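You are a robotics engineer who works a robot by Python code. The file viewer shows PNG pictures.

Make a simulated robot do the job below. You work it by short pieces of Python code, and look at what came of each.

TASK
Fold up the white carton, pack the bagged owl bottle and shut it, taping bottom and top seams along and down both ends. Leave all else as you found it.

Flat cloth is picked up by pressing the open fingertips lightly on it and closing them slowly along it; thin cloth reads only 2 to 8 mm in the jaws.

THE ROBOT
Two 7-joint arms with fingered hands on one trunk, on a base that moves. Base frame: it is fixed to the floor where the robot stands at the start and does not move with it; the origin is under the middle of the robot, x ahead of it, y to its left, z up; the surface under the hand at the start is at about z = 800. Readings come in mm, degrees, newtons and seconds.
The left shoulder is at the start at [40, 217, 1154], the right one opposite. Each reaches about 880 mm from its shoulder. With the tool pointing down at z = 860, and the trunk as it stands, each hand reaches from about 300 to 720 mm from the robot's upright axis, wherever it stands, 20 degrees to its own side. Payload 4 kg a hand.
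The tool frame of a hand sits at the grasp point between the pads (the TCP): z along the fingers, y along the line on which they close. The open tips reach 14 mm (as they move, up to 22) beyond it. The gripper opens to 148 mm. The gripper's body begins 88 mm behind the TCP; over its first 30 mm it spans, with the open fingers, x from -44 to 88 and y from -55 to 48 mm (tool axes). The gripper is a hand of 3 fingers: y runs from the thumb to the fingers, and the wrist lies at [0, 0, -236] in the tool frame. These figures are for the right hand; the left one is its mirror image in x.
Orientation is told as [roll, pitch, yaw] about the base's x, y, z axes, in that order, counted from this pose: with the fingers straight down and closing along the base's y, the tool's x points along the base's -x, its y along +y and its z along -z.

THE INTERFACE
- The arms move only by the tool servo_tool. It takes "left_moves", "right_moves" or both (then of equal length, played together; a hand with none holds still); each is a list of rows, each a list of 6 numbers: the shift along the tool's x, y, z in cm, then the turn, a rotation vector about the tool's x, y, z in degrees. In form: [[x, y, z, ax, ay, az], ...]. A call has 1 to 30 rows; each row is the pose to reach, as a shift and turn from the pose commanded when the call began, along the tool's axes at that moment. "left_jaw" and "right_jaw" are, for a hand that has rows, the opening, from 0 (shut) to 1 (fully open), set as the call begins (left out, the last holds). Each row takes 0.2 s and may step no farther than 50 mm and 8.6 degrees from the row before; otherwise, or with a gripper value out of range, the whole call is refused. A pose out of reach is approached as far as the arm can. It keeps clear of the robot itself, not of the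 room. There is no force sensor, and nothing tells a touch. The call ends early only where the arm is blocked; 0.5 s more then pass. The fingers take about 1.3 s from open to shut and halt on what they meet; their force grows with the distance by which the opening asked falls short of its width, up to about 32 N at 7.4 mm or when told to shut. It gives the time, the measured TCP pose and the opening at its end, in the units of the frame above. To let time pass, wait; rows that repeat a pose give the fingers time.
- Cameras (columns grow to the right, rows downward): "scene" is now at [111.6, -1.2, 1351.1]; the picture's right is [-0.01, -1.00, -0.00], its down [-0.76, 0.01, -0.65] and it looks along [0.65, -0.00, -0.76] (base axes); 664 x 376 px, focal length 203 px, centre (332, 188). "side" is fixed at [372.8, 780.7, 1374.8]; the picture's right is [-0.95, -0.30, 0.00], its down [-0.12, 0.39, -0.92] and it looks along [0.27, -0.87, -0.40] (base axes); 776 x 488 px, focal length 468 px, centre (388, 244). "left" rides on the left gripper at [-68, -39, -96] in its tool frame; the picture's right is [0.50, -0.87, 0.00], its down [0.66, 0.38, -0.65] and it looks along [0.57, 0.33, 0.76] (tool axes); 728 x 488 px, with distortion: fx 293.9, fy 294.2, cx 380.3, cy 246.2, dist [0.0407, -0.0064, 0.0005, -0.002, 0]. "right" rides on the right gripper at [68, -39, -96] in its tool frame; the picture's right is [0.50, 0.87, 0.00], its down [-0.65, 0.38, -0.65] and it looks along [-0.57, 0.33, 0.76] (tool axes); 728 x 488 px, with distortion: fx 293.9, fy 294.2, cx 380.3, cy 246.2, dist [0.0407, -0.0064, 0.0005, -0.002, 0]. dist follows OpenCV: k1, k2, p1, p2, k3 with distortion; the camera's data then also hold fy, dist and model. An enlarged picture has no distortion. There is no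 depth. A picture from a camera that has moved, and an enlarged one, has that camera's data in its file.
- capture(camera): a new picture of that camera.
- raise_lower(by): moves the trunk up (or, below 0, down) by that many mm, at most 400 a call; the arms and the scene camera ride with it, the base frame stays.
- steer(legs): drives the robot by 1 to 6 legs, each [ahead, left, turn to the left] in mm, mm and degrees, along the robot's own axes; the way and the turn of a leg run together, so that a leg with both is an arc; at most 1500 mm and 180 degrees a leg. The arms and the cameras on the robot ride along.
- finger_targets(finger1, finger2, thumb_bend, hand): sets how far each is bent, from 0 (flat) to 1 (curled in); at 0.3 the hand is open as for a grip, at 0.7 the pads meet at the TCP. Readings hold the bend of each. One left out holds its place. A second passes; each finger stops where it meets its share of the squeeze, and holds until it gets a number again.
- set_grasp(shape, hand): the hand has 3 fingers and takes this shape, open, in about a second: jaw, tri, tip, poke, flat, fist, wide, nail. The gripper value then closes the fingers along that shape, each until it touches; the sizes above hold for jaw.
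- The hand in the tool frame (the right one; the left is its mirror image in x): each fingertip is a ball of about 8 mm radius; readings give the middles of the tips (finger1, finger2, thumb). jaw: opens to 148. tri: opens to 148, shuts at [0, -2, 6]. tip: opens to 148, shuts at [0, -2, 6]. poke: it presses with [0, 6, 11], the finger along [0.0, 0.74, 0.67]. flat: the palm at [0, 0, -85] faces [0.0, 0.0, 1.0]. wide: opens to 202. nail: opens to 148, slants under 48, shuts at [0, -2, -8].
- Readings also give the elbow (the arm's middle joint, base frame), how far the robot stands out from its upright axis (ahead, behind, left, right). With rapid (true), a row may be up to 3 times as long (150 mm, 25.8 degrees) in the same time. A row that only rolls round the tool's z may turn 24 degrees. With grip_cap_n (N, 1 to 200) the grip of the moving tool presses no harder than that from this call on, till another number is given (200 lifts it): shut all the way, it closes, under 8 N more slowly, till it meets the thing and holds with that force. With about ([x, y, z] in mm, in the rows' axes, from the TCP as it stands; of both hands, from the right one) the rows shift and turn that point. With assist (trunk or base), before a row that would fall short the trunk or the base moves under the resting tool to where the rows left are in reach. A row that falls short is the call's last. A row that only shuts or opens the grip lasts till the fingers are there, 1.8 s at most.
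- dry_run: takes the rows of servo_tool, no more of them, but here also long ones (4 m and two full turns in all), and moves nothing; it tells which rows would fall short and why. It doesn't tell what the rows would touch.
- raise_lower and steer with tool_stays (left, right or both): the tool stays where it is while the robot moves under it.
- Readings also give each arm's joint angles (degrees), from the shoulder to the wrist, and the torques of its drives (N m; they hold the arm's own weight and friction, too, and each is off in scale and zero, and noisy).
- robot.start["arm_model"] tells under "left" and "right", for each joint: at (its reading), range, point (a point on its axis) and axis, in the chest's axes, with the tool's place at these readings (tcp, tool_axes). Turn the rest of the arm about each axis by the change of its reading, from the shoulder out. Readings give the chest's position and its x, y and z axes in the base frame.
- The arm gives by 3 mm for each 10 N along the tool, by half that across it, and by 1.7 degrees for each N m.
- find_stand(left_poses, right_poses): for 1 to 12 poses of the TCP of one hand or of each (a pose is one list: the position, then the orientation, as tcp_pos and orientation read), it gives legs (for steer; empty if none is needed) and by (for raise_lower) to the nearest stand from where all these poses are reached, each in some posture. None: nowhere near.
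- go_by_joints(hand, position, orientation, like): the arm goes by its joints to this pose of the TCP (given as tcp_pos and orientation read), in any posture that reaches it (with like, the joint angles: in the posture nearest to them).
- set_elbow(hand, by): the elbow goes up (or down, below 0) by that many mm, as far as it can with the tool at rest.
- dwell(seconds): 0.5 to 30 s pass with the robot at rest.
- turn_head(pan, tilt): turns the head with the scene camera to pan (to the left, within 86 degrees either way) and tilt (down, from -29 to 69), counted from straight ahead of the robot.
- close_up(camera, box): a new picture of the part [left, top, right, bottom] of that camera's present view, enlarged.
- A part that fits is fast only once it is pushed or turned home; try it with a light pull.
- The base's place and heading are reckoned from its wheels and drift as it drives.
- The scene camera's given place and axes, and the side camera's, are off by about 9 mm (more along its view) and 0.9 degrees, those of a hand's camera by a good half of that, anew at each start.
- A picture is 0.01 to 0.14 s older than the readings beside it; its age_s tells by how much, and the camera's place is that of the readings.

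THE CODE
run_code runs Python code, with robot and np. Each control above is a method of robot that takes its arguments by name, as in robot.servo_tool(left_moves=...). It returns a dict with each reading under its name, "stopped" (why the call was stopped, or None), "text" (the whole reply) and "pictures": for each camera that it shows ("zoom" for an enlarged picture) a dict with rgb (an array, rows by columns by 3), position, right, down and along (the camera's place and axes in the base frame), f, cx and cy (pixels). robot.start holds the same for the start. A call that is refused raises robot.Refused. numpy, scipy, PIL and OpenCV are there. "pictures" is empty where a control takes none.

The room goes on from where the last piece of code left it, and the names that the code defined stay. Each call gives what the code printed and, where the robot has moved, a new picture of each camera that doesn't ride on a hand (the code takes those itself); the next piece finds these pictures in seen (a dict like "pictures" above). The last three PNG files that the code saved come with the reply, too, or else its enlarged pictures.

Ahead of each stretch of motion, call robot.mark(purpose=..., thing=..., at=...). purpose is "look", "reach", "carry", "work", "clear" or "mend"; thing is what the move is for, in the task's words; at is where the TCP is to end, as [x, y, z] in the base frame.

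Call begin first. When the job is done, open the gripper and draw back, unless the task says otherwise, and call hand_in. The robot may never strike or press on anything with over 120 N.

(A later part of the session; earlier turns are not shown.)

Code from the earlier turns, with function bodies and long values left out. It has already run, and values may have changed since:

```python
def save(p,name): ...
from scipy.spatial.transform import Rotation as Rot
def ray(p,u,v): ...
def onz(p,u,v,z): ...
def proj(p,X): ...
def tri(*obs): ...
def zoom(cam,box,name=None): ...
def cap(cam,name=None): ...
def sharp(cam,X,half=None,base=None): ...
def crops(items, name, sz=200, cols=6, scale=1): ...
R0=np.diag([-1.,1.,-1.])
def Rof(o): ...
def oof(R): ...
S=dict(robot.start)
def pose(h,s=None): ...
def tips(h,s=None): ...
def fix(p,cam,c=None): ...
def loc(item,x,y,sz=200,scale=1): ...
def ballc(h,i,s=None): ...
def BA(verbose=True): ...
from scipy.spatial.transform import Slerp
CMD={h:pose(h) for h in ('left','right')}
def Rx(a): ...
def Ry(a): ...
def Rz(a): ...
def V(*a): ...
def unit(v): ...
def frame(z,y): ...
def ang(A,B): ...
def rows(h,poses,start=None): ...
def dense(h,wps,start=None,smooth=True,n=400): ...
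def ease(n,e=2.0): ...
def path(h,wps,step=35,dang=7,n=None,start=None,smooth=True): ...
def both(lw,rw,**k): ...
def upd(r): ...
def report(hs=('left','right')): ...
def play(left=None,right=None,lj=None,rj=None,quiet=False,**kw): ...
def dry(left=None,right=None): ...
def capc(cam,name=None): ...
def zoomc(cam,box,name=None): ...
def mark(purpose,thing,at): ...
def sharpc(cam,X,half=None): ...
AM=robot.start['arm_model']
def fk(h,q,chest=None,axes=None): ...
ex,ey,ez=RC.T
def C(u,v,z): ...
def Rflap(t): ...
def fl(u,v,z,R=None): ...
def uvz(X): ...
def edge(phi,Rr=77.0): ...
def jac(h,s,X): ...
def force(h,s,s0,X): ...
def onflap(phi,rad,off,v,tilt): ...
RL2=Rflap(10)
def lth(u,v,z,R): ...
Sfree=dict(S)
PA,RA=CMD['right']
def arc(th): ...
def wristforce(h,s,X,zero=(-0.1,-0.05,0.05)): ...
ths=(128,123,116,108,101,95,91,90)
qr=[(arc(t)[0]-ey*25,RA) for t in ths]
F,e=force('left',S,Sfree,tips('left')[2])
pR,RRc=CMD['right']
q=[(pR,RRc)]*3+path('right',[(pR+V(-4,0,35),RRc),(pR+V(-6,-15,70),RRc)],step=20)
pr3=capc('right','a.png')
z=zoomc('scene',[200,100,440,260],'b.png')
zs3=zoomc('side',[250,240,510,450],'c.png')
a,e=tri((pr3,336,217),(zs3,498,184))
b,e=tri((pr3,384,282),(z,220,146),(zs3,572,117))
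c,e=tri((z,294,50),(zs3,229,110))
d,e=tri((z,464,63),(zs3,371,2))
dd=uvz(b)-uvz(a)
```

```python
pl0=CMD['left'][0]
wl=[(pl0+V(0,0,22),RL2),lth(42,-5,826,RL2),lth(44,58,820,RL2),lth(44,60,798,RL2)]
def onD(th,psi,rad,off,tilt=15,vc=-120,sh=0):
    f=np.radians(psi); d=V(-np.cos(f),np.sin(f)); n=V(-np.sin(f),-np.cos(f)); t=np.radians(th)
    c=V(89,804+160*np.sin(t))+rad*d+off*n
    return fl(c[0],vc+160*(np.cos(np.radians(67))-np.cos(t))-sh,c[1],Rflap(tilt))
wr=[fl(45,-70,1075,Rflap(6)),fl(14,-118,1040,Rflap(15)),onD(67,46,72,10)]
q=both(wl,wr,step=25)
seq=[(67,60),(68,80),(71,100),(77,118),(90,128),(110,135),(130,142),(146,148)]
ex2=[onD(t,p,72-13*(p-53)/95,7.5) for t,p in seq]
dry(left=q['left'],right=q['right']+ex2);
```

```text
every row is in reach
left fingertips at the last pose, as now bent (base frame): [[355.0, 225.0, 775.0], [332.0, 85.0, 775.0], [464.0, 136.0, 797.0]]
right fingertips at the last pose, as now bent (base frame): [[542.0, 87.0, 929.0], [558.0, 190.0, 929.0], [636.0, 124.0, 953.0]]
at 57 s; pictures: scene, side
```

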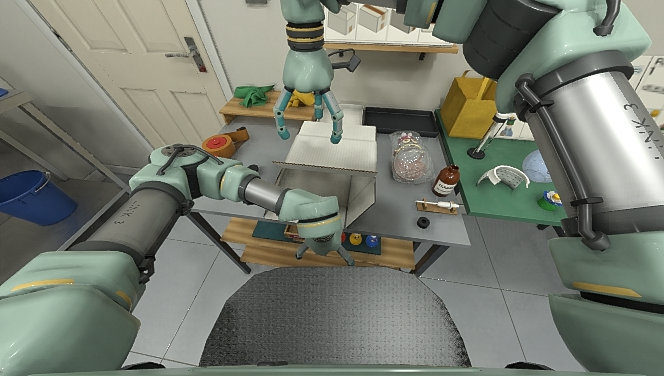

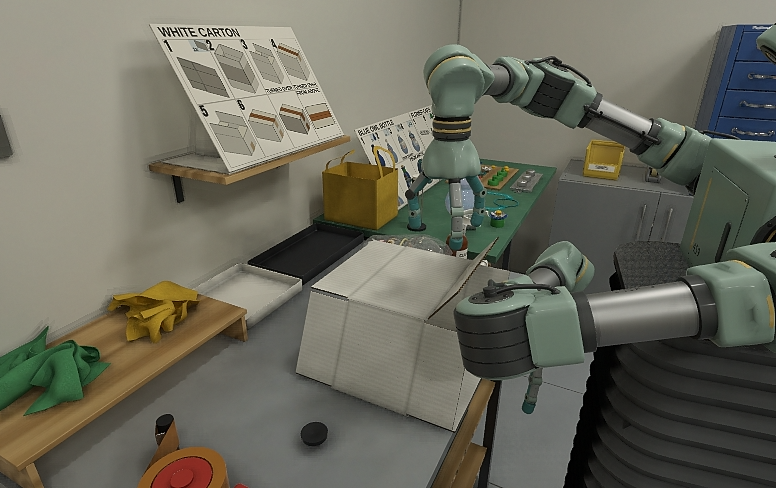

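```python
mark('reach','white carton flap',wr[-1][0])
play(**q,rj=0.568)
F,e=force('left',S,Sfree,tips('left')[2]); print(F,uvz(tips('left')[2]))
z=zoomc('scene',[200,100,440,260],'a.png')
q=path('right',ex2[:6],step=16)
mark('work','white carton',q[-1][0])
play(right=q); report(['left'])
F=wristforce('right',S,pose('right')[0]); print(F@ex[:2],F@ey[:2],S['right_joint torques'],[uvz(t) for t in tips('right')])
pr3=capc('right','b.png'); zs3=zoomc('side',[250,240,510,450],'c.png')
```

```text
left tcp [381.6 148.5 796.6] err [-1.1 -1.6  6.9] rot err [-0.5 -2.5 -0.2] gap 148.0 J [77, 41, -102, 134, -154, 98, 58] elbow [ 326.  434. 1074.]
right tcp [ 444.1  -41.3 1007.6] err [-0.5  1.2 -0.8] rot err [ 0.2 -0.2 -0. ] gap 84.0 J [109, 20, -95, 116, -121, 105, 72] elbow [ 376. -311. 1261.]
[-1.9 -0.6 11.9] [ 45.5  58.8 809.7]
right tcp [ 555.7   59.3 1016.5] err [-1.4  1.4  1.6] rot err [0.4 0.1 0.4] gap 84.7 J [108, 1, -98, 77, -118, 102, 53] elbow [ 389. -193. 1251.]
left tcp [388.4 148.1 795.6] err [ 5.7 -2.   5.9] rot err [-0.7 -2.6 -0.1] gap 147.3 J [77, 41, -102, 133, -154, 98, 57] elbow [ 326.  434. 1074.]
-4.5302256385194015 0.16081075276473542 [17.98, 2.83, 4.69, -3.31, -1.14, -0.57, 0.23] [array([ 125.4,  -45.1, 1004.4]), array([ 125.1,   43.3, 1004.7]), array([ 198.2,   -1. , 1023.3])]
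at 64 s; pictures: scene, side, a.png, b.png, c.png
```

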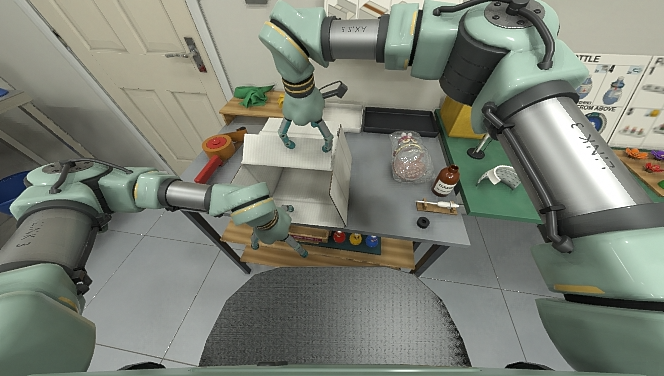

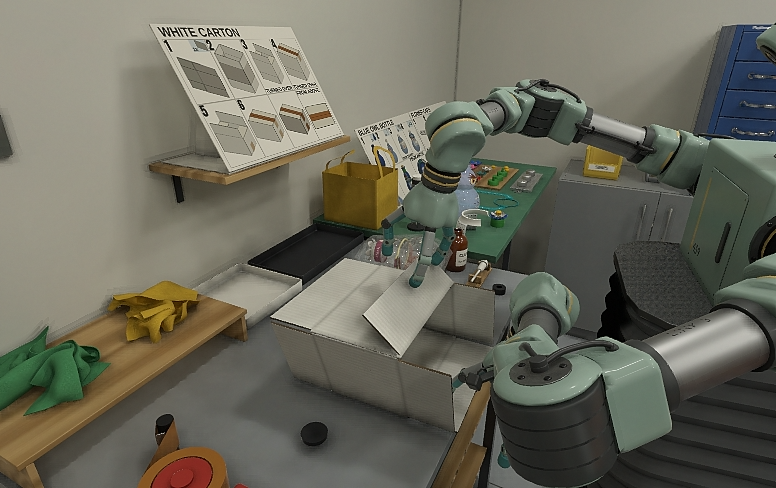

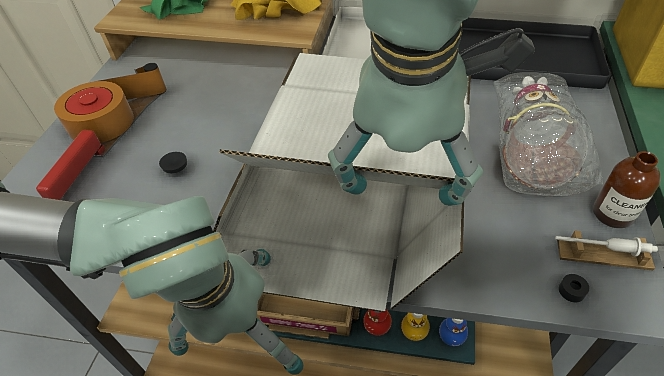

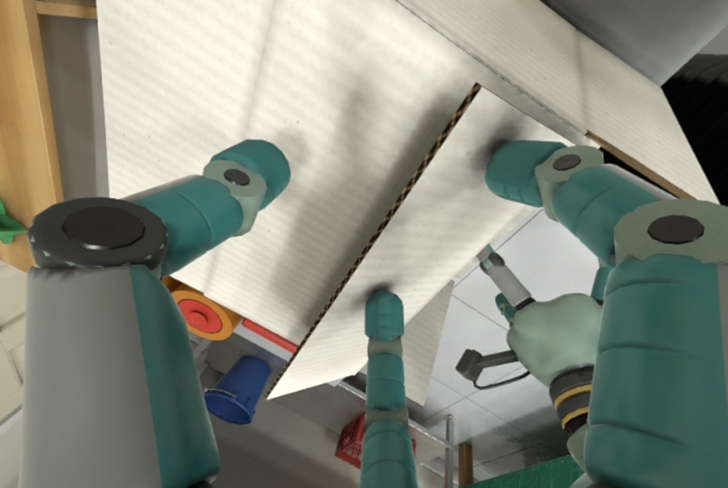

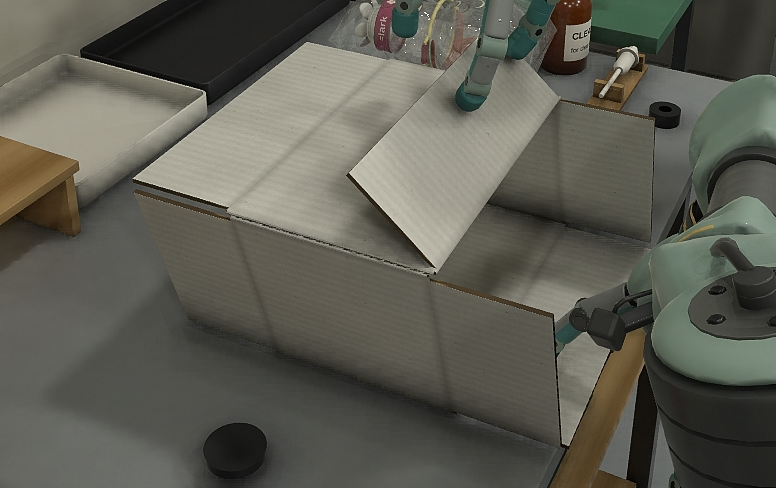

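```python
q=path('right',[onD(120,139,60.5,7.5)]+ex2[6:],step=16)
mark('work','white carton',q[-1][0])
play(right=q); report(['left'])
F=wristforce('right',S,pose('right')[0]); print(F@ex[:2],F@ey[:2],S['right_joint torques'],[uvz(t) for t in tips('right')])
pr3=capc('right','b.png'); zs3=zoomc('side',[220,270,480,470],'c.png'); z=zoomc('scene',[180,100,420,260],'a.png')
```

```text
right tcp [578.7 133.  950.3] err [ 0.7 -0.4  6.9] rot err [0.1 0.1 0. ] gap 82.4 J [100, -13, -101, 56, -119, 97, 50] elbow [ 384. -103. 1199.]
left tcp [388.1 148.  795.9] err [ 5.4 -2.1  6.2] rot err [-0.5 -2.7  0.1] gap 147.8 J [77, 41, -102, 133, -154, 98, 57] elbow [ 326.  434. 1074.]
-0.0998530295471058 -3.8839153750167448 [14.4, -0.01, 3.1, -1.21, 0.05, -0.68, 0.09] [array([135.9,  29.7, 938.1]), array([138.3, 113.3, 939.4]), array([208.9,  75.1, 957.2])]
at 66 s; pictures: scene, side, b.png, c.png, a.png
```

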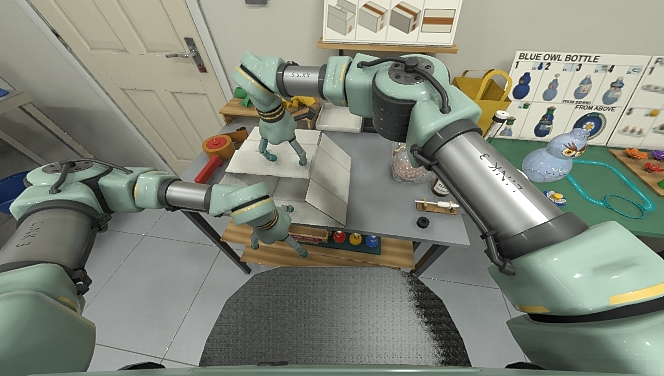

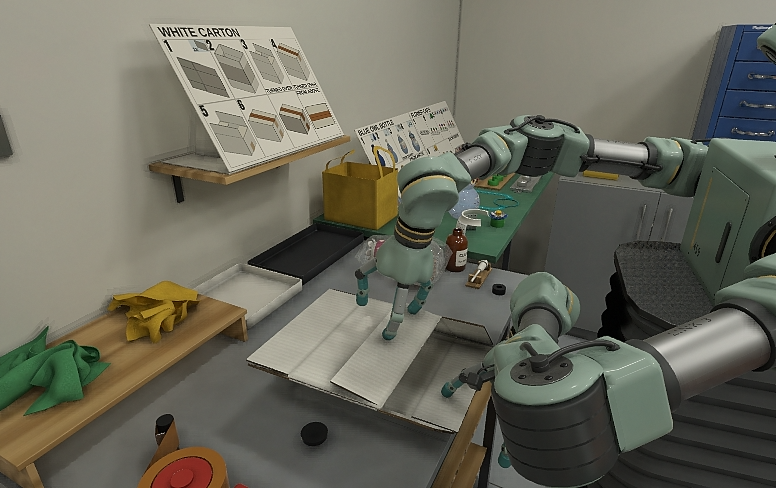

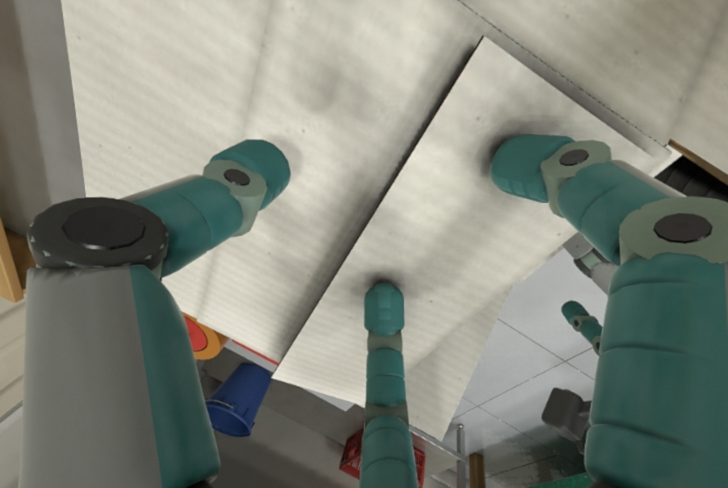

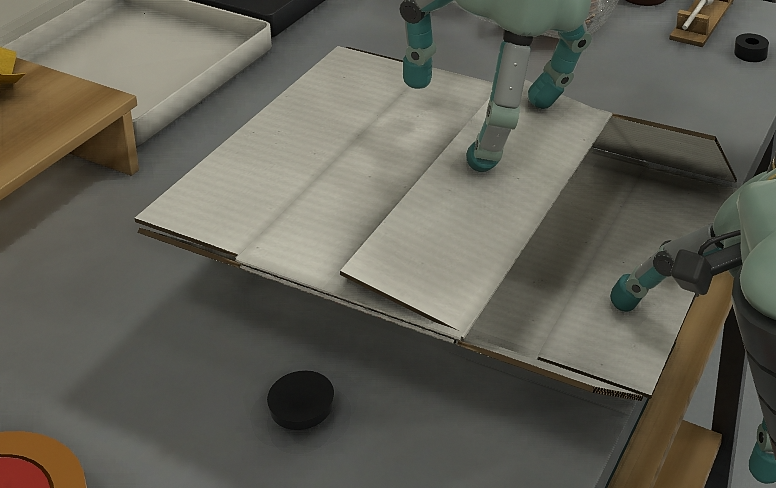

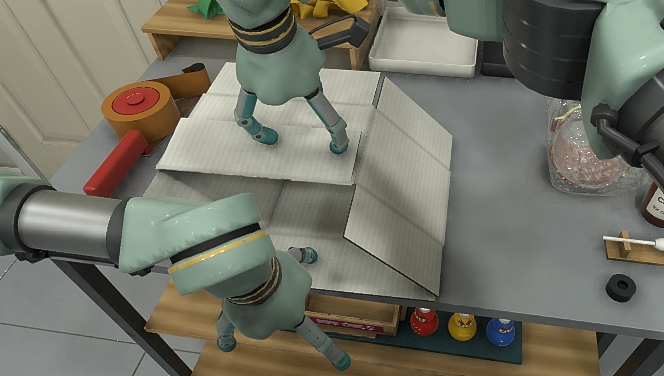

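```python
a,e=tri((pr3,273,379),(zs3,341,271),(z,180,118)); print('flap tip L',uvz(a),e)
b,e=tri((zs3,461,333),(z,157,168)); print('hinge L',uvz(b),e)
c,e=tri((zs3,135,218),(z,226,62)); print('far tip L',uvz(c),e)
d,e=tri((zs3,338,46),(z,380,72)); print('far tip R',uvz(d),e)
print('bottom',[uvz(onz(zs3,u,v,801)) for u,v in [(652,396),(737,181)]],[uvz(onz(z,u,v,801)) for u,v in [(439,296),(452,135)]])
dd=uvz(a)-uvz(b); print('psi',np.degrees(np.arctan2(dd[2],-dd[0])))
print('theta',180-np.degrees(np.arcsin((b[2]-805)/160)),180-np.degrees(np.arcsin((d[2]-805)/160)))
```

```text
flap tip L [159.3 248.7 933.3] [0.5, 0.6, 0.3]
hinge L [ 82.1 246.5 917.9] [1.2, 1.2]
far tip L [313.  253.7 918.9] [0.1, 0.1]
far tip R [321.8  11.3 919.5] [0.1, 0.1]
bottom [array([  5.5, 128.3, 801. ]), array([  20.7, -125.8,  801. ])] [array([  22.9, -118.6,  801. ]), array([ 332.3, -104.6,  801. ])]
psi 168.73289463116524
theta 135.1105278844686 134.31112849568498
at 66 s; pictures: none, as the robot has not moved
```

```python
seq=[(134,158),(122,150),(108,138),(96,122),(90,104),(88,88)]
w=[onD(t,p,60+(168-p)*0.13,8.5,vc=-113) for t,p in seq]
RH=Rz(45)@R0
w+=[fl(62,-70,1065,Rflap(12)),(V(430,-110,1130),Rz(65)@Ry(-8)@R0),(V(400,-220,1140),RH)]
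q=path('right',w[:6],step=22); q+=path('right',w[6:],start=q[-1])
mark('clear','white carton',q[-1][0])
play(right=q); report(['left'])
zs3=zoomc('side',[250,220,510,450],'c.png'); z=zoomc('scene',[200,100,440,260],'a.png')
```

```text
right tcp [ 398.9 -219.5 1136.3] err [-1.1  0.5 -3.7] rot err [ 0.4 -0.2  0.2] gap 84.2 J [124, 46, -92, 111, -105, 128, 67] elbow [ 271. -456. 1302.]
left tcp [388.  147.7 795.9] err [ 5.3 -2.4  6.2] rot err [-0.5 -2.7  0.2] gap 147.8 J [77, 41, -102, 133, -154, 98, 58] elbow [ 327.  430. 1074.]
at 72 s; pictures: scene, side, c.png, a.png
```

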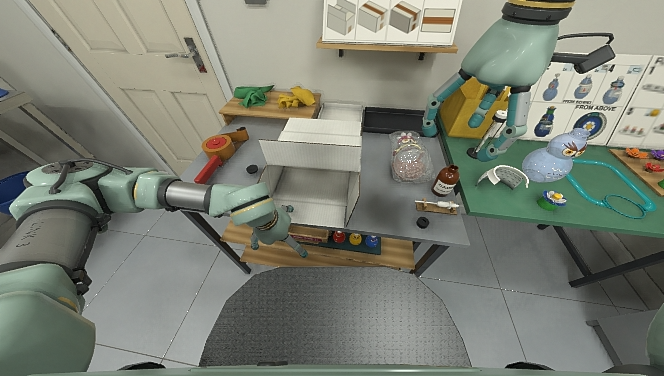

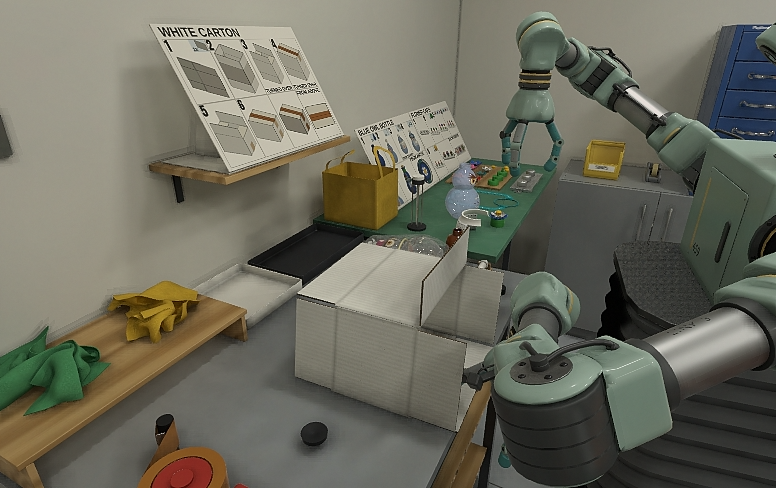

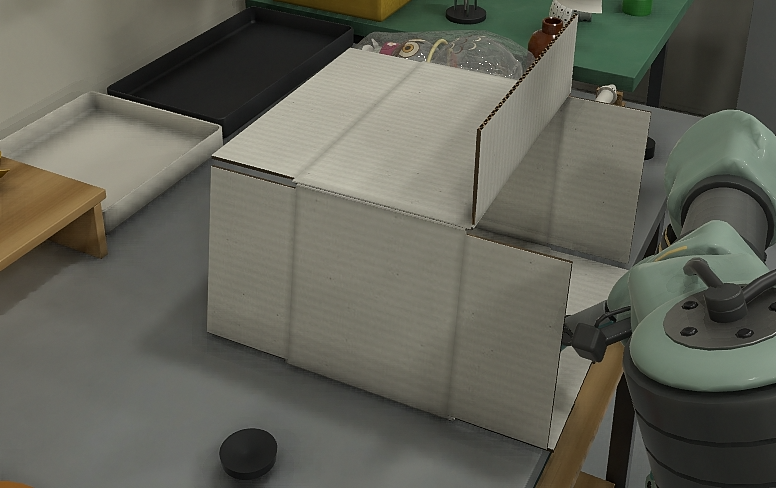

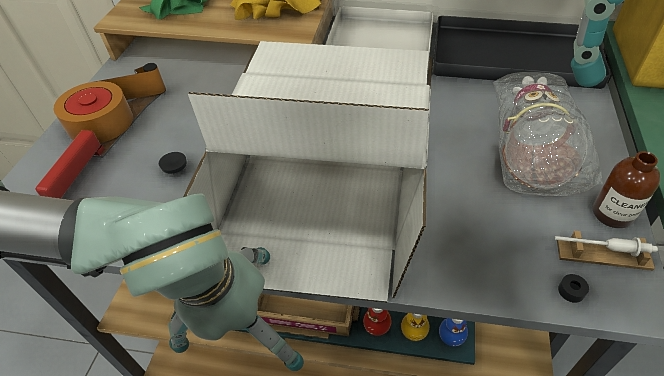

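```python
CMD['right']=pose('right')
P={}
for k,(a,b) in {'tipL':((190,93),(477,129)),'tipR':((430,110),(577,14)),'hingeL':((208,151),(473,226)),'hingeR':((427,168),(571,95)),'farL':((260,42),(211,155)),'farR':((430,50),(353,47)),'Btop':((425,228),(650,112)),'Bbot':((394,296),(629,262))}.items():
    X,e=tri((z,*a),(zs3,*b)); P[k]=X; print(k,uvz(X),e)
print([uvz(onz(zs3,u,v,801)) for u,v in [(207,331),(287,362),(452,419),(549,449)]])
sc=capc('scene'); sd=capc('side')
print('shelf',tri((sc,318,46),(sd,228,178)),tri((sc,457,52),(sd,349,137)))
```

```text
tipL [  86.8  106.1 1042.3] [0.5, 0.5]
tipR [  94.8 -137.4 1042. ] [0.5, 0.5]
hingeL [ 86.2 107.5 962.3] [0.6, 0.6]
hingeR [  96.6 -142.3  959. ] [2.0, 2.0]
farL [317.8 115.7 963.5] [0.8, 0.8]
farR [ 326.2 -130.1  965.2] [1.4, 1.4]
Btop [  20.1 -147.   954.3] [1.5, 1.5]
Bbot [  19.7 -121.8  806.4] [0.9, 0.9]
[array([318.4, 140.7, 801. ]), array([235.3, 141. , 801. ]), array([ 86.4, 135.1, 801. ]), array([  9.3, 128.8, 801. ])]
shelf (array([ 928. ,   47.6, 1124.3]), [2.4, 2.4]) (array([ 865.1, -402.7, 1121.5]), [2.8, 2.8])
at 72 s; pictures: none, as the robot has not moved
```

```python
Rg=Rz(-7.4); gx,gy,_=Rg.T
RP=frame(-ez,-gx)
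Hc=(P['tipL']+P['tipR'])/2; Hc[2]=962   # hinge centre
pinch=Hc+V(0,0,27)-RP@V(0,11,6)
pl0=CMD['left'][0]
wl=[(pl0+V(-6,0,25),RL2),(pl0+V(-22,-8,90),RL2),(C(10,10,1030),Rflap(5)),(pinch+V(-12,0,90),RP),(pinch+V(0,0,60),RP),(pinch,RP)]
ql=path('left',wl)
AL=45; sv=V(np.cos(np.radians(AL)),np.sin(np.radians(AL)),0); tv=np.cross(ez,sv); Cc=V(580,30,0)
RS=frame(-tv,-ez)
HT=V(0,17,33)  # hinge centre in the tool frame once pinched
def byhinge(X,R): return (np.array(X,float)-R@HT,R)
Hs=Cc+80*tv+V(0,0,884)
sl=Slerp([0,1],Rot.from_matrix([RP,RS]))
def corners(p,R,psi):
    H=p+R@HT; out=[]
    a=R@Rx(psi-90)@V(0,-1,0); b=R@Rx(psi-90)@V(0,0,1); c=R[:,0]
    for i in (-81,232):
        for j in (0,160):
            for k in (-126,126):
                if not(i<0 and j==0): out.append(H+a*i+b*j+c*k)
    return np.array(out)
ws=[]
for f,dz in [(0,25),(.15,60),(.3,80),(.5,85),(.7,70),(.85,52),(1,35)]:
    R=sl(f).as_matrix(); X=Hc*(1-f)+Hs*f+V(0,0,dz); ws.append(byhinge(X,R))
    print(f,[ (round(corners(*ws[-1],ps)[:,2].min()),round(corners(*ws[-1],ps)[:,0].max()),round(corners(*ws[-1],ps)[:,1].min())) for ps in (70,90,110)])
ws.append(byhinge(Hs,RS))
r=dry(left=ql[::2]+[ql[-1]]+ws)
r=dry(left=ql[::3]+[ql[-1]]+ws+[(ws[-1][0]+V(0,0,130),RS@Rz(a)) for a in (0,45,90,135,180)])
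r=dry(left=ql[::3]+[ql[-1]]+ws+[(ws[-1][0]+V(0,0,130),RS@Rz(-a)) for a in (0,45,90,135,180)])
```

```text
0 [(757, 730, -98), (827, 744, -100), (809, 784, -105)]
0.15 [(816, 753, -121), (828, 783, -126), (824, 803, -124)]
0.3 [(837, 776, -146), (826, 808, -145), (837, 808, -133)]
0.5 [(813, 812, -170), (822, 817, -158), (851, 792, -131)]
0.7 [(792, 819, -180), (820, 799, -153), (865, 753, -120)]
0.85 [(784, 805, -177), (824, 768, -139), (878, 727, -126)]
1 [(788, 775, -165), (838, 726, -116), (898, 738, -128)]
left hand would fall short: row 15, 16 (row 15: joint 5 at its end (1 is at the shoulder); short by 37.0 mm and 14.0 degrees; another posture of the arm reaches the last pose; with assist the robot looks for a place from which the rows are in reach)
left fingertips at the last pose, as now bent (base frame): [[555.0, 155.0, 858.0], [454.0, 55.0, 858.0], [505.0, 105.0, 981.0]]
left hand would fall short: row 13, 20 (row 13: joint 5 at its end (1 is at the shoulder); short by 34.0 mm and 14.0 degrees; another posture of the arm reaches the last pose; with assist the robot looks for a place from which the rows are in reach)
left fingertips at the last pose, as now bent (base frame): [[455.0, 55.0, 1070.0], [555.0, 155.0, 1070.0], [505.0, 105.0, 947.0]]
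left hand would fall short: row 13 (row 13: joint 5 at its end (1 is at the shoulder); short by 34.0 mm and 14.0 degrees; another posture of the arm reaches the last pose; with assist the robot looks for a place from which the rows are in reach)
left fingertips at the last pose, as now bent (base frame): [[455.0, 55.0, 1070.0], [555.0, 155.0, 1070.0], [505.0, 105.0, 947.0]]
at 72 s; pictures: scene, side
```

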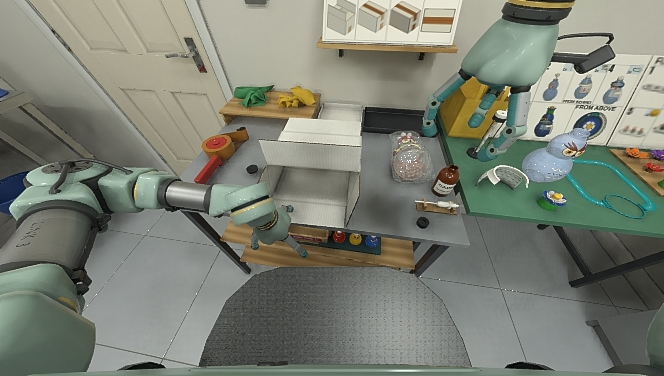

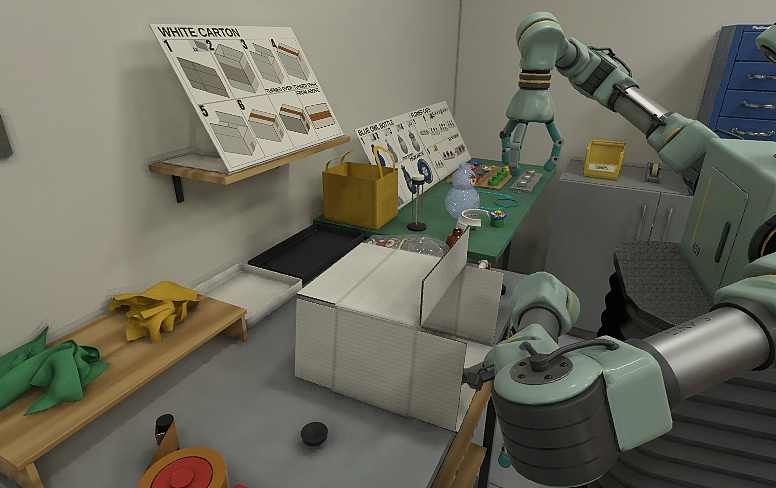

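```python
def _rod(a,t):
    K=np.array([[0,-a[2],a[1]],[a[2],0,-a[0]],[-a[1],a[0],0]]); return np.eye(3)+np.sin(t)*K+(1-np.cos(t))*K@K
_M={h:(np.array(AM[h]['point']),np.array([unit(a) for a in AM[h]['axis']]),np.array(AM[h]['at']),np.array(AM[h]['tcp']),np.array(AM[h]['tool_axes']).T,np.array(AM[h]['range'])) for h in AM}
def fk2(h,q,ch):
    Pp,Aa,at,tcp,T,_=_M[h]; R=ch[1].copy(); t=ch[0].copy(); pts=np.zeros((7,3));axs=np.zeros((7,3))
    for i in range(7):
        pts[i]=R@Pp[i]+t; axs[i]=R@Aa[i]; Ri=_rod(Aa[i],np.radians(q[i]-at[i])); t=t+R@(Pp[i]-Ri@Pp[i]); R=R@Ri
    return R@tcp+t,R@T,pts,axs
def chest(x=None,y=None,hd=None,dz=0):
    if x is None: return (np.array(S['chest position'])+V(0,0,dz),np.array(S['chest axes']).T)
    return (V(x,y,1148+dz)+Rz(hd)@V(5,0,0),Rz(hd))
def swivel(h,P):
    u=unit(P[5]-P[1]); e=P[3]-P[1]; e=e-(e@u)*u; d=-ez+(ez@u)*u; d=unit(d); o=np.cross(u,d)*(1 if h=='left' else -1)
    return np.degrees(np.arctan2(e@o,e@d))
def ik(h,p,R,q,ch,sw=None,it=40):
    q=np.array(q,float)
    for k in range(it):
        p1,R1,P,A=fk2(h,q,ch)
        e=np.r_[(p-p1)/300,Rot.from_matrix(R@R1.T).as_rotvec()]
        J=np.vstack([np.cross(A,p1-P).T/300,A.T])
        if sw is not None:
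            s0=swivel(h,P); g=np.zeros(7)
            for i in range(4):
                dq=q.copy(); dq[i]+=.1; g[i]=(swivel(h,fk2(h,dq,ch)[2])-s0)/.1
            J=np.vstack([J,g]); e=np.r_[e,np.radians(sw-s0)]
        if np.abs(e).max()<2e-3: break
        dq=J.T@np.linalg.solve(J@J.T+1e-4*np.eye(len(e)),e); m=np.abs(dq).max()
        q+=np.degrees(dq*min(1,.3/m))
    return q,np.abs(e).max()<5e-3,P
def margin(h,q): rg=_M[h][5]; return np.minimum(q-rg[:,0],rg[:,1]-q).min()
def follow(h,poses,q,ch,sws=None,show=1):
    out=[]
    for i,(p,R) in enumerate(poses):
        q,ok,P=ik(h,p,R,q,ch,None if sws is None else sws[i]); out.append((q,ok,P))
        if show and (i%show==0 or i==len(poses)-1): print(i,ok,np.round(q).astype(int).tolist(),'m',round(margin(h,q)),'sw',round(swivel(h,P)),'elb',np.round(P[3]).astype(int).tolist(),'wr',np.round(P[5]).astype(int).tolist())
    return out
ch=chest(); q0=S['left_joint angles']; print(swivel('left',fk2('left',q0,ch)[2]))
o=follow('left',ql,q0,ch,show=6); qp=o[-1][0]
for sw in (90,60,40,20):
    print('sw',sw); follow('left',[ql[-1]]+ws,qp,ch,sws=[sw]*20,show=2)
```

```text
94.63982325573564
0 True [78, 41, -101, 132, -149, 98, 56] m 12 sw 94 elb [327, 432, 1079] wr [339, 157, 1033]
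6 True [99, 34, -86, 128, -122, 112, 48] m 16 sw 90 elb [353, 398, 1197] wr [362, 119, 1214]
12 True [108, 18, -91, 85, -113, 118, 21] m 41 sw 97 elb [378, 298, 1258] wr [508, 53, 1295]
15 True [101, 19, -92, 89, -116, 112, 26] m 42 sw 95 elb [388, 305, 1216] wr [508, 53, 1231]
sw 90
0 True [98, 19, -87, 89, -122, 118, 24] m 42 sw 90 elb [391, 305, 1198] wr [508, 53, 1231]
2 True [103, 25, -85, 101, -121, 108, 30] m 43 sw 90 elb [372, 347, 1228] wr [461, 86, 1275]
4 True [99, 44, -88, 131, -140, 78, 50] m 13 sw 90 elb [318, 449, 1193] wr [363, 174, 1208]
6 True [63, 59, -85, 135, -195, 42, 70] m -31 sw 90 elb [231, 513, 1052] wr [326, 252, 1025]
8 True [40, 56, -77, 118, -257, 25, 119] m -93 sw 90 elb [191, 504, 979] wr [333, 277, 901]
sw 60
0 True [80, 13, -58, 89, -182, 170, -17] m -18 sw 60 elb [398, 274, 1100] wr [508, 53, 1231]
2 True [83, 18, -55, 101, -218, 207, -53] m -54 sw 60 elb [392, 309, 1122] wr [462, 86, 1275]
4 True [70, 36, -51, 131, -265, 248, -86] m -101 sw 60 elb [338, 411, 1062] wr [363, 174, 1208]
6 True [28, 47, -38, 135, -318, 310, -133] m -154 sw 60 elb [183, 471, 927] wr [326, 252, 1025]
8 True [12, 43, -35, 118, -309, 350, -184] m -186 sw 60 elb [120, 455, 881] wr [333, 277, 901]
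sw 40
0 False [71, 5, -40, 89, -193, 168, -19] m -29 sw 40 elb [393, 231, 1054] wr [509, 55, 1238]
2 False [74, 9, -37, 101, -192, 167, -20] m -28 sw 40 elb [394, 259, 1068] wr [461, 88, 1279]
4 True [59, 24, -32, 131, -180, 138, -7] m -16 sw 40 elb [343, 350, 992] wr [363, 174, 1208]
6 True [18, 33, -19, 135, -157, 63, -5] m 7 sw 40 elb [163, 408, 860] wr [326, 252, 1025]
8 True [4, 30, -16, 118, -115, 30, -45] m 26 sw 40 elb [89, 392, 830] wr [333, 277, 901]
sw 20
0 False [66, -1, -27, 87, -219, 180, -41] m -55 sw 24 elb [382, 198, 1022] wr [523, 71, 1227]
2 False [69, -1, -22, 100, -217, 181, -40] m -53 sw 21 elb [389, 203, 1042] wr [465, 100, 1291]
4 False [52, 10, -18, 131, -229, 183, -61] m -65 sw 20 elb [340, 270, 946] wr [363, 175, 1208]
6 True [14, 18, -5, 135, -291, 280, -162] m -127 sw 20 elb [154, 324, 817] wr [326, 252, 1025]
8 True [1, 15, -2, 118, -273, 309, -214] m -145 sw 20 elb [77, 312, 796] wr [333, 277, 901]
at 72 s; pictures: none, as the robot has not moved
```

```python
def Rsched(pitch,az): # pitch 0: hand down; 90: horizontal; az: azimuth it points to
    return Rz(az)@Ry(-pitch)@frame(-ez,V(-1,0,0))
def sched(azs):
    ws=[]
    for (f,dz),az in zip([(0,25),(.15,70),(.3,90),(.5,105),(.7,105),(.85,90),(1,65)],azs):
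        R=Rsched(90*f,az); X=Hc*(1-f)+Hs*f+V(0,0,dz); ws.append(byhinge(X,R))
    ws.append(byhinge(Hs,RS)); return ws
for azs in ([-7.4,-18,-30,-45,-45,-45,-45],[-7.4,-18,-30,-45,-55,-55,-48],[-7.4,-18,-32,-50,-62,-62,-55]):
    ws=sched(azs); qq=path('left',ws,start=ql[-1],step=40,dang=8)
    print(azs,len(qq),[round(corners(*w,72)[:,2].min()) for w in ws],min(round(corners(*w,72)[:,1].min()) for w in ws))
    dry(left=ql[::4]+[ql[-1]]+qq)
    follow('left',ws,qp,ch,show=1)
```

```text
[-7.4, -18, -30, -45, -45, -45, -45] 18 [763, 843, 858, 849, 842, 833, 823, 758] -216
every row is in reach
left fingertips at the last pose, as now bent (base frame): [[555.0, 155.0, 858.0], [454.0, 55.0, 858.0], [505.0, 105.0, 981.0]]
0 True [104, 18, -92, 86, -115, 114, 23] m 41 sw 96 elb [386, 299, 1233] wr [514, 52, 1256]
1 True [107, 24, -88, 100, -119, 108, 25] m 44 sw 94 elb [370, 337, 1249] wr [457, 74, 1286]
2 True [104, 32, -84, 114, -125, 97, 24] m 30 sw 89 elb [352, 387, 1231] wr [413, 118, 1276]
3 True [93, 46, -77, 126, -128, 77, 18] m 18 sw 82 elb [312, 460, 1170] wr [384, 196, 1230]
4 True [76, 56, -72, 135, -146, 57, 30] m 9 sw 80 elb [264, 502, 1103] wr [352, 241, 1149]
5 True [56, 59, -66, 135, -168, 38, 43] m -4 sw 80 elb [220, 516, 1038] wr [338, 264, 1065]
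6 True [28, 54, -49, 127, -191, 17, 57] m -27 sw 73 elb [164, 498, 950] wr [333, 277, 966]
7 True [18, 48, -45, 118, -196, 7, 58] m -32 sw 69 elb [138, 476, 908] wr [333, 277, 901]
[-7.4, -18, -30, -45, -55, -55, -48] 18 [763, 843, 858, 849, 842, 833, 823, 758] -222
every row is in reach
left fingertips at the last pose, as now bent (base frame): [[555.0, 155.0, 858.0], [454.0, 55.0, 858.0], [505.0, 105.0, 981.0]]
0 True [104, 18, -92, 86, -115, 114, 23] m 41 sw 96 elb [386, 299, 1233] wr [514, 52, 1256]
1 True [107, 24, -88, 100, -119, 108, 25] m 44 sw 94 elb [370, 337, 1249] wr [457, 74, 1286]
2 True [104, 32, -84, 114, -125, 97, 24] m 30 sw 89 elb [352, 387, 1231] wr [413, 118, 1276]
3 True [93, 46, -77, 126, -128, 77, 18] m 18 sw 82 elb [312, 460, 1170] wr [384, 196, 1230]
4 True [75, 58, -71, 127, -123, 46, 9] m 17 sw 80 elb [254, 510, 1102] wr [383, 267, 1150]
5 True [58, 61, -67, 127, -131, 22, 15] m 17 sw 82 elb [215, 523, 1051] wr [372, 293, 1065]
6 True [25, 53, -44, 124, -161, 12, 30] m 3 sw 70 elb [159, 495, 941] wr [343, 286, 966]
7 True [15, 47, -41, 118, -166, 7, 28] m -2 sw 66 elb [131, 469, 898] wr [333, 277, 901]
[-7.4, -18, -32, -50, -62, -62, -55] 19 [763, 843, 858, 849, 842, 833, 823, 758] -227
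every row is in reach
left fingertips at the last pose, as now bent (base frame): [[555.0, 155.0, 858.0], [454.0, 55.0, 858.0], [505.0, 105.0, 981.0]]
0 True [104, 18, -92, 86, -115, 114, 23] m 41 sw 96 elb [386, 299, 1233] wr [514, 52, 1256]
1 True [107, 24, -88, 100, -119, 108, 25] m 44 sw 94 elb [370, 337, 1249] wr [457, 74, 1286]
2 True [104, 33, -84, 114, -124, 97, 22] m 30 sw 89 elb [352, 389, 1229] wr [414, 121, 1276]
3 True [92, 47, -75, 123, -122, 74, 10] m 21 sw 80 elb [309, 464, 1164] wr [396, 207, 1230]
4 True [74, 57, -68, 122, -105, 44, -11] m 22 sw 78 elb [254, 509, 1097] wr [407, 282, 1150]
5 True [58, 61, -65, 120, -91, 22, -26] m 24 sw 81 elb [218, 522, 1052] wr [399, 309, 1065]
6 True [28, 54, -44, 119, -80, 10, -48] m 25 sw 71 elb [167, 499, 951] wr [369, 307, 966]
7 True [34, 55, -68, 118, -63, -20, -55] m 26 sw 85 elb [177, 500, 961] wr [333, 277, 901]
at 72 s; pictures: scene, side
```

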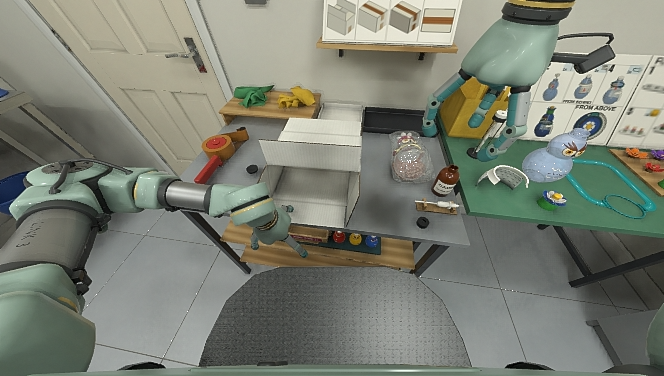

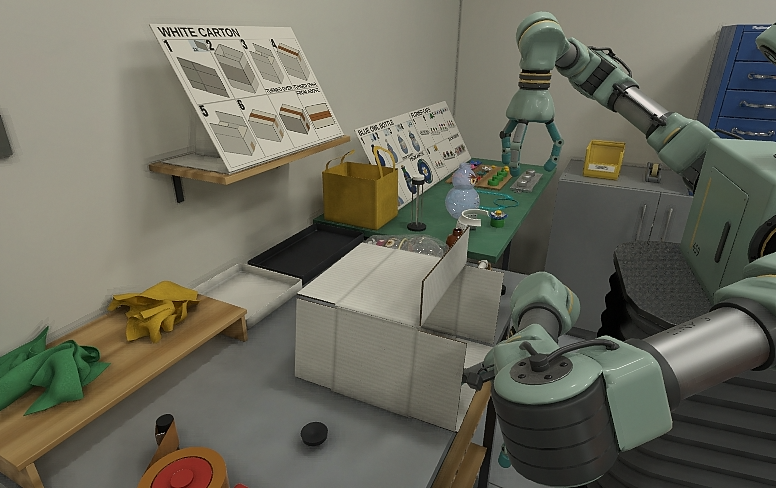

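```python
wl[-2]=(pinch+V(0,0,72),RP)
ql1=path('left',wl[:-1])
mark('reach','white carton flap',pinch)
play(left=ql1,lj=0.568)
pl3=capc('left','b.png'); zs3=zoomc('side',[250,220,510,450],'c.png'); z=zoomc('scene',[200,100,440,260],'a.png')
print([uvz(t) for t in tips('left')])
```

```text
left tcp [ 510.2   52.8 1063.8] err [ 2.  -0.4 -3.2] rot err [-0.1 -0.1  0.1] gap 83.9 J [109, 18, -91, 86, -113, 118, 22] elbow [ 380.  301. 1264.]
[array([  76.9,   26.8, 1058. ]), array([  79.9,  -59.2, 1057.7]), array([ 153. ,  -14.2, 1058. ])]
at 76 s; pictures: scene, side, b.png, c.png, a.png
```

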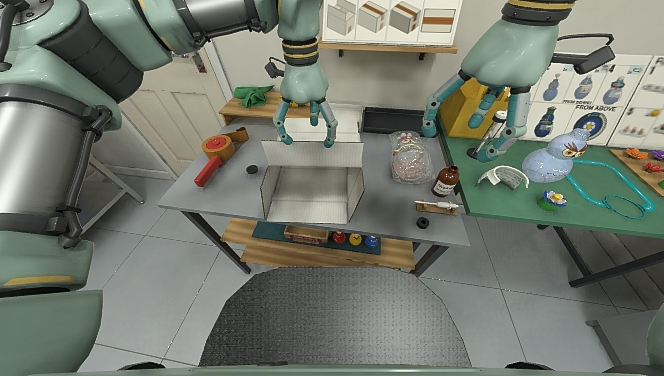

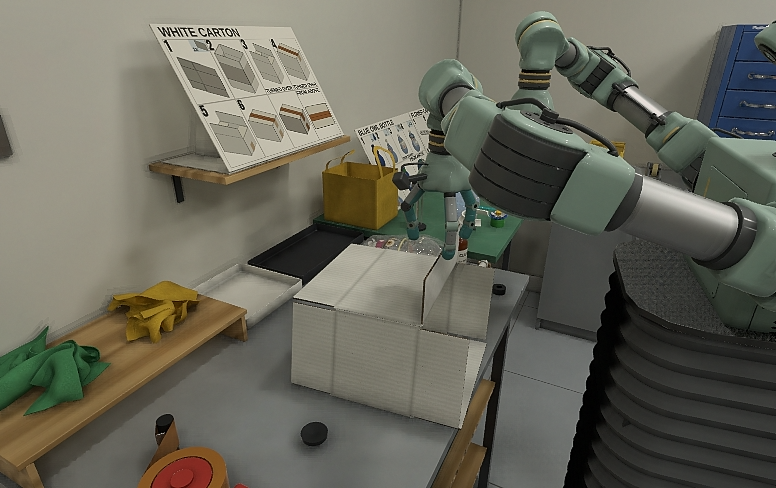

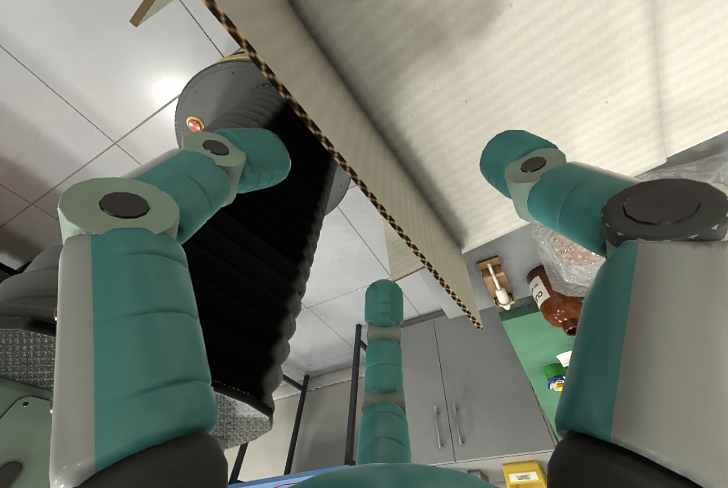

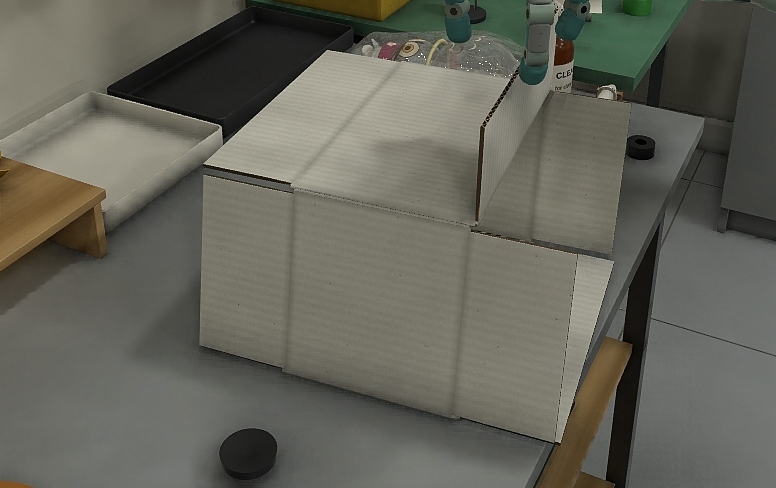

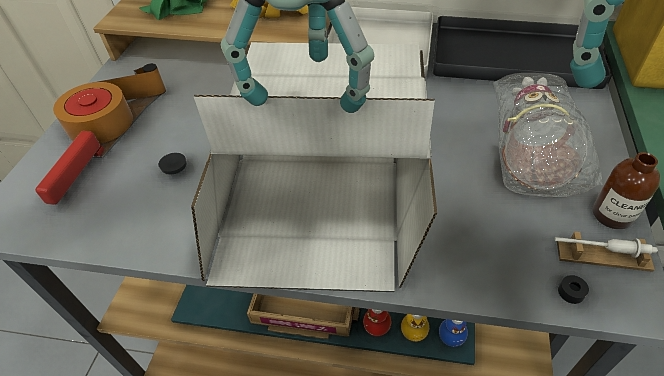

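```python
P={}
for k,ob in {'tipL':[(z,195,96),(zs3,482,125)],'tipR':[(z,434,100),(pl3,480,328)],'hingeL':[(z,212,153),(zs3,478,222)],'hingeR':[(z,431,157),(pl3,462,253),(zs3,550,92)],'farR':[(z,425,43),(zs3,329,51)],'Btop':[(z,436,212),(zs3,630,103)],'Bbot':[(z,402,287),(zs3,612,254)],'Ctop':[(z,193,207),(zs3,577,254)],'Cbot':[(z,204,280),(zs3,555,439)]}.items():
    X,e=tri(*ob); P[k]=X; print(k,uvz(X),e)
print(uvz(onz(pl3,210,2,1041)),uvz(onz(pl3,380,206,1041)))
d=P['tipL']-P['tipR']; print('yaw',np.degrees(np.arctan2(-d[0],d[1])))
zgun=zoomc('scene',[185,120,265,195],'a.png')
```

```text
tipL [  85.5   99.8 1042.5] [0.8, 0.8]
tipR [ 114.6 -140.2 1041.5] [0.6, 0.6]
hingeL [ 84.8 101.8 963. ] [0.4, 0.4]
hingeR [ 117.9 -145.7  957.4] [2.5, 1.6, 3.3]
farR [ 350.5 -121.6  960.5] [3.0, 3.0]
Btop [  42.5 -156.5  955.1] [0.0, 0.0]
Bbot [  38.2 -130.5  803.4] [0.4, 0.4]
Ctop [  9.9  96.5 956.1] [0.5, 0.5]
Cbot [  6.9 123.5 807.4] [0.1, 0.1]
[  89.    70.4 1041. ] [ 100.1  -18.1 1041. ]
yaw -2.3904968721999524
at 76 s; pictures: a.png
```

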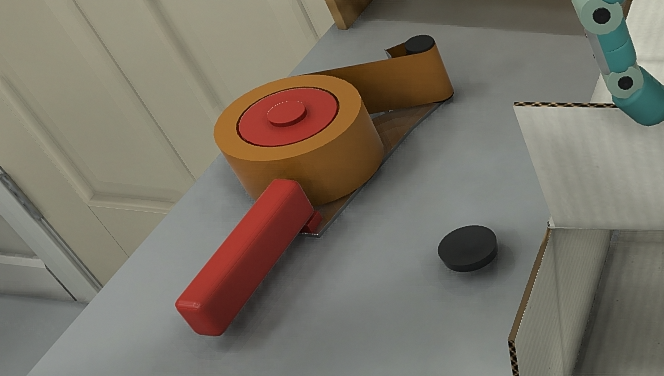

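```python
CMD['left']=pose('left')
Rg=Rz(-2.4); gx,gy,_=Rg.T; RP=frame(-ez,-gx)
Hc=(P['tipL']+P['tipR'])/2; Hc[2]=962
pinch=Hc+V(0,0,27)-RP@V(0,11,6)
mark('reach','white carton flap',pinch)
play(left=path('left',[(pinch+V(0,0,60),RP),(pinch,RP)],step=22))
r=robot.finger_targets(thumb_bend=0.85,hand='left'); upd(r); print(r['stopped'],S['left_fingertips'],S['left_bend'],S['left_joint torques']); report(['left'])
pl3=capc('left','b.png'); zs3=zoomc('side',[250,220,510,450],'c.png'); z=zoomc('scene',[200,100,440,260],'a.png')
```

```text
left tcp [516.1  48.6 996.9] err [-0.6  0.4  1.9] rot err [0.  0.2 0.1] gap 83.9 J [101, 18, -92, 88, -116, 113, 31] elbow [ 390.  300. 1218.]
None [[-43.6, 30.0, 5.9], [44.3, 30.1, 6.0], [0.6, 15.8, -8.1]] [0.46, 0.46, 0.97] [18.83, 0.71, 6.66, -0.43, -0.04, 0.1, 0.05]
left tcp [516.1  48.2 996.5] err [-0.6  0.   1.5] rot err [0.1 0.1 0. ] gap 32.6 J [101, 18, -92, 88, -116, 113, 31] elbow [ 390.  300. 1218.]
at 79 s; pictures: scene, side, b.png, c.png, a.png
```

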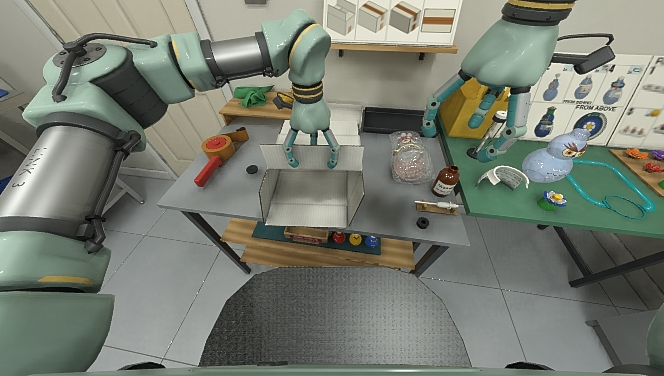

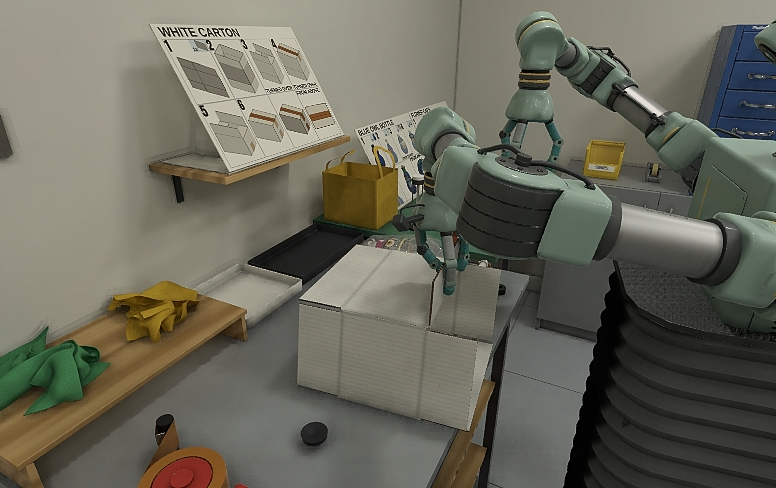

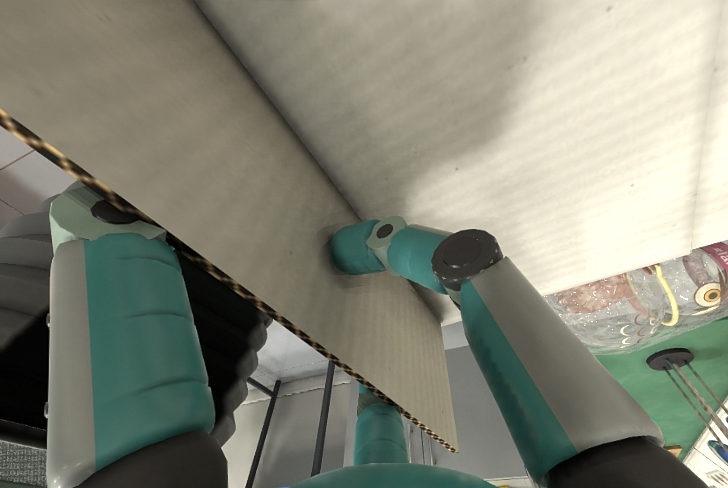

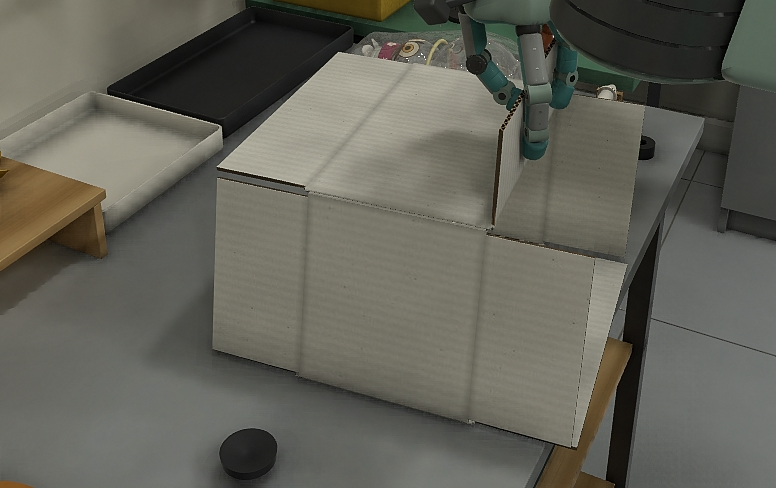

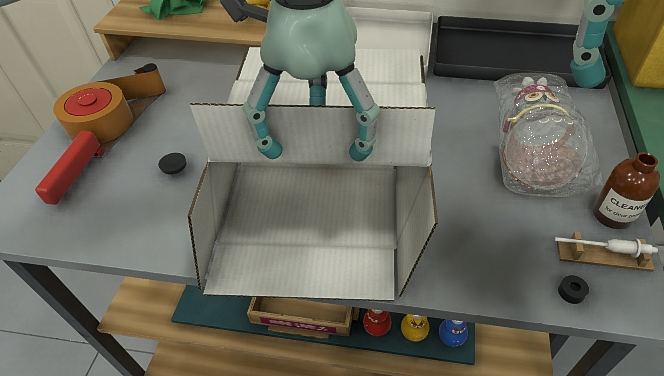

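```python
HT=V(0,22,35); Hc=CMD['left'][0]+RP@HT; print(Hc)
def sched(azs):
    ws=[]
    for (f,dz,dy),az in zip([(.08,25,0),(.18,65,8),(.32,90,18),(.5,105,25),(.7,105,25),(.85,90,15),(1,65,0)],azs):
        R=Rsched(90*f,az); X=Hc*(1-f)+Hs*f+V(0,dy,dz); ws.append(byhinge(X,R))
    return ws
ws=sched([-5,-14,-28,-45,-55,-55,-48])
qq=path('left',ws,step=30,dang=6)
cs=np.vstack([corners(*w,72) for w in qq]); low=cs[cs[:,2]<940]; print(len(qq),low[:,1].min(),cs[:,0].max(),[round(corners(*w,72)[:,2].min()) for w in qq])
r=dry(left=qq+[byhinge(Hs+V(0,0,30),RS),byhinge(Hs,RS)])
if 'every row is in reach' in r:
    mark('carry','white carton',byhinge(Hs,RS)[0])
    play(left=qq); print(S['left_fingertips'])
    pl3=capc('left','b.png'); zs3=zoomc('side',[250,180,560,420],'c.png'); z=zoomc('scene',[200,60,460,260],'a.png')
```

```text
[494.7  49.1 960. ]
21 -159.63719155101728 799.025726167346 [747, 775, 806, 837, 854, 855, 854, 851, 848, 847, 847, 847, 845, 843, 841, 839, 834, 830, 826, 823, 823]
every row is in reach
left fingertips at the last pose, as now bent (base frame): [[531.0, 139.0, 877.0], [470.0, 76.0, 877.0], [490.0, 118.0, 891.0]]
left tcp [497.7 113.9 973.7] err [-2.3  1.3  2.7] rot err [ 0.2  0.3 -0.2] gap 36.0 J [23, 53, -40, 127, -152, 14, 20] elbow [155. 498. 940.]
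[[-44.1, 26.9, 5.4], [42.9, 26.6, 6.6], [0.1, 11.3, -16.3]]
at 84 s; pictures: scene, side, b.png, c.png, a.png
```

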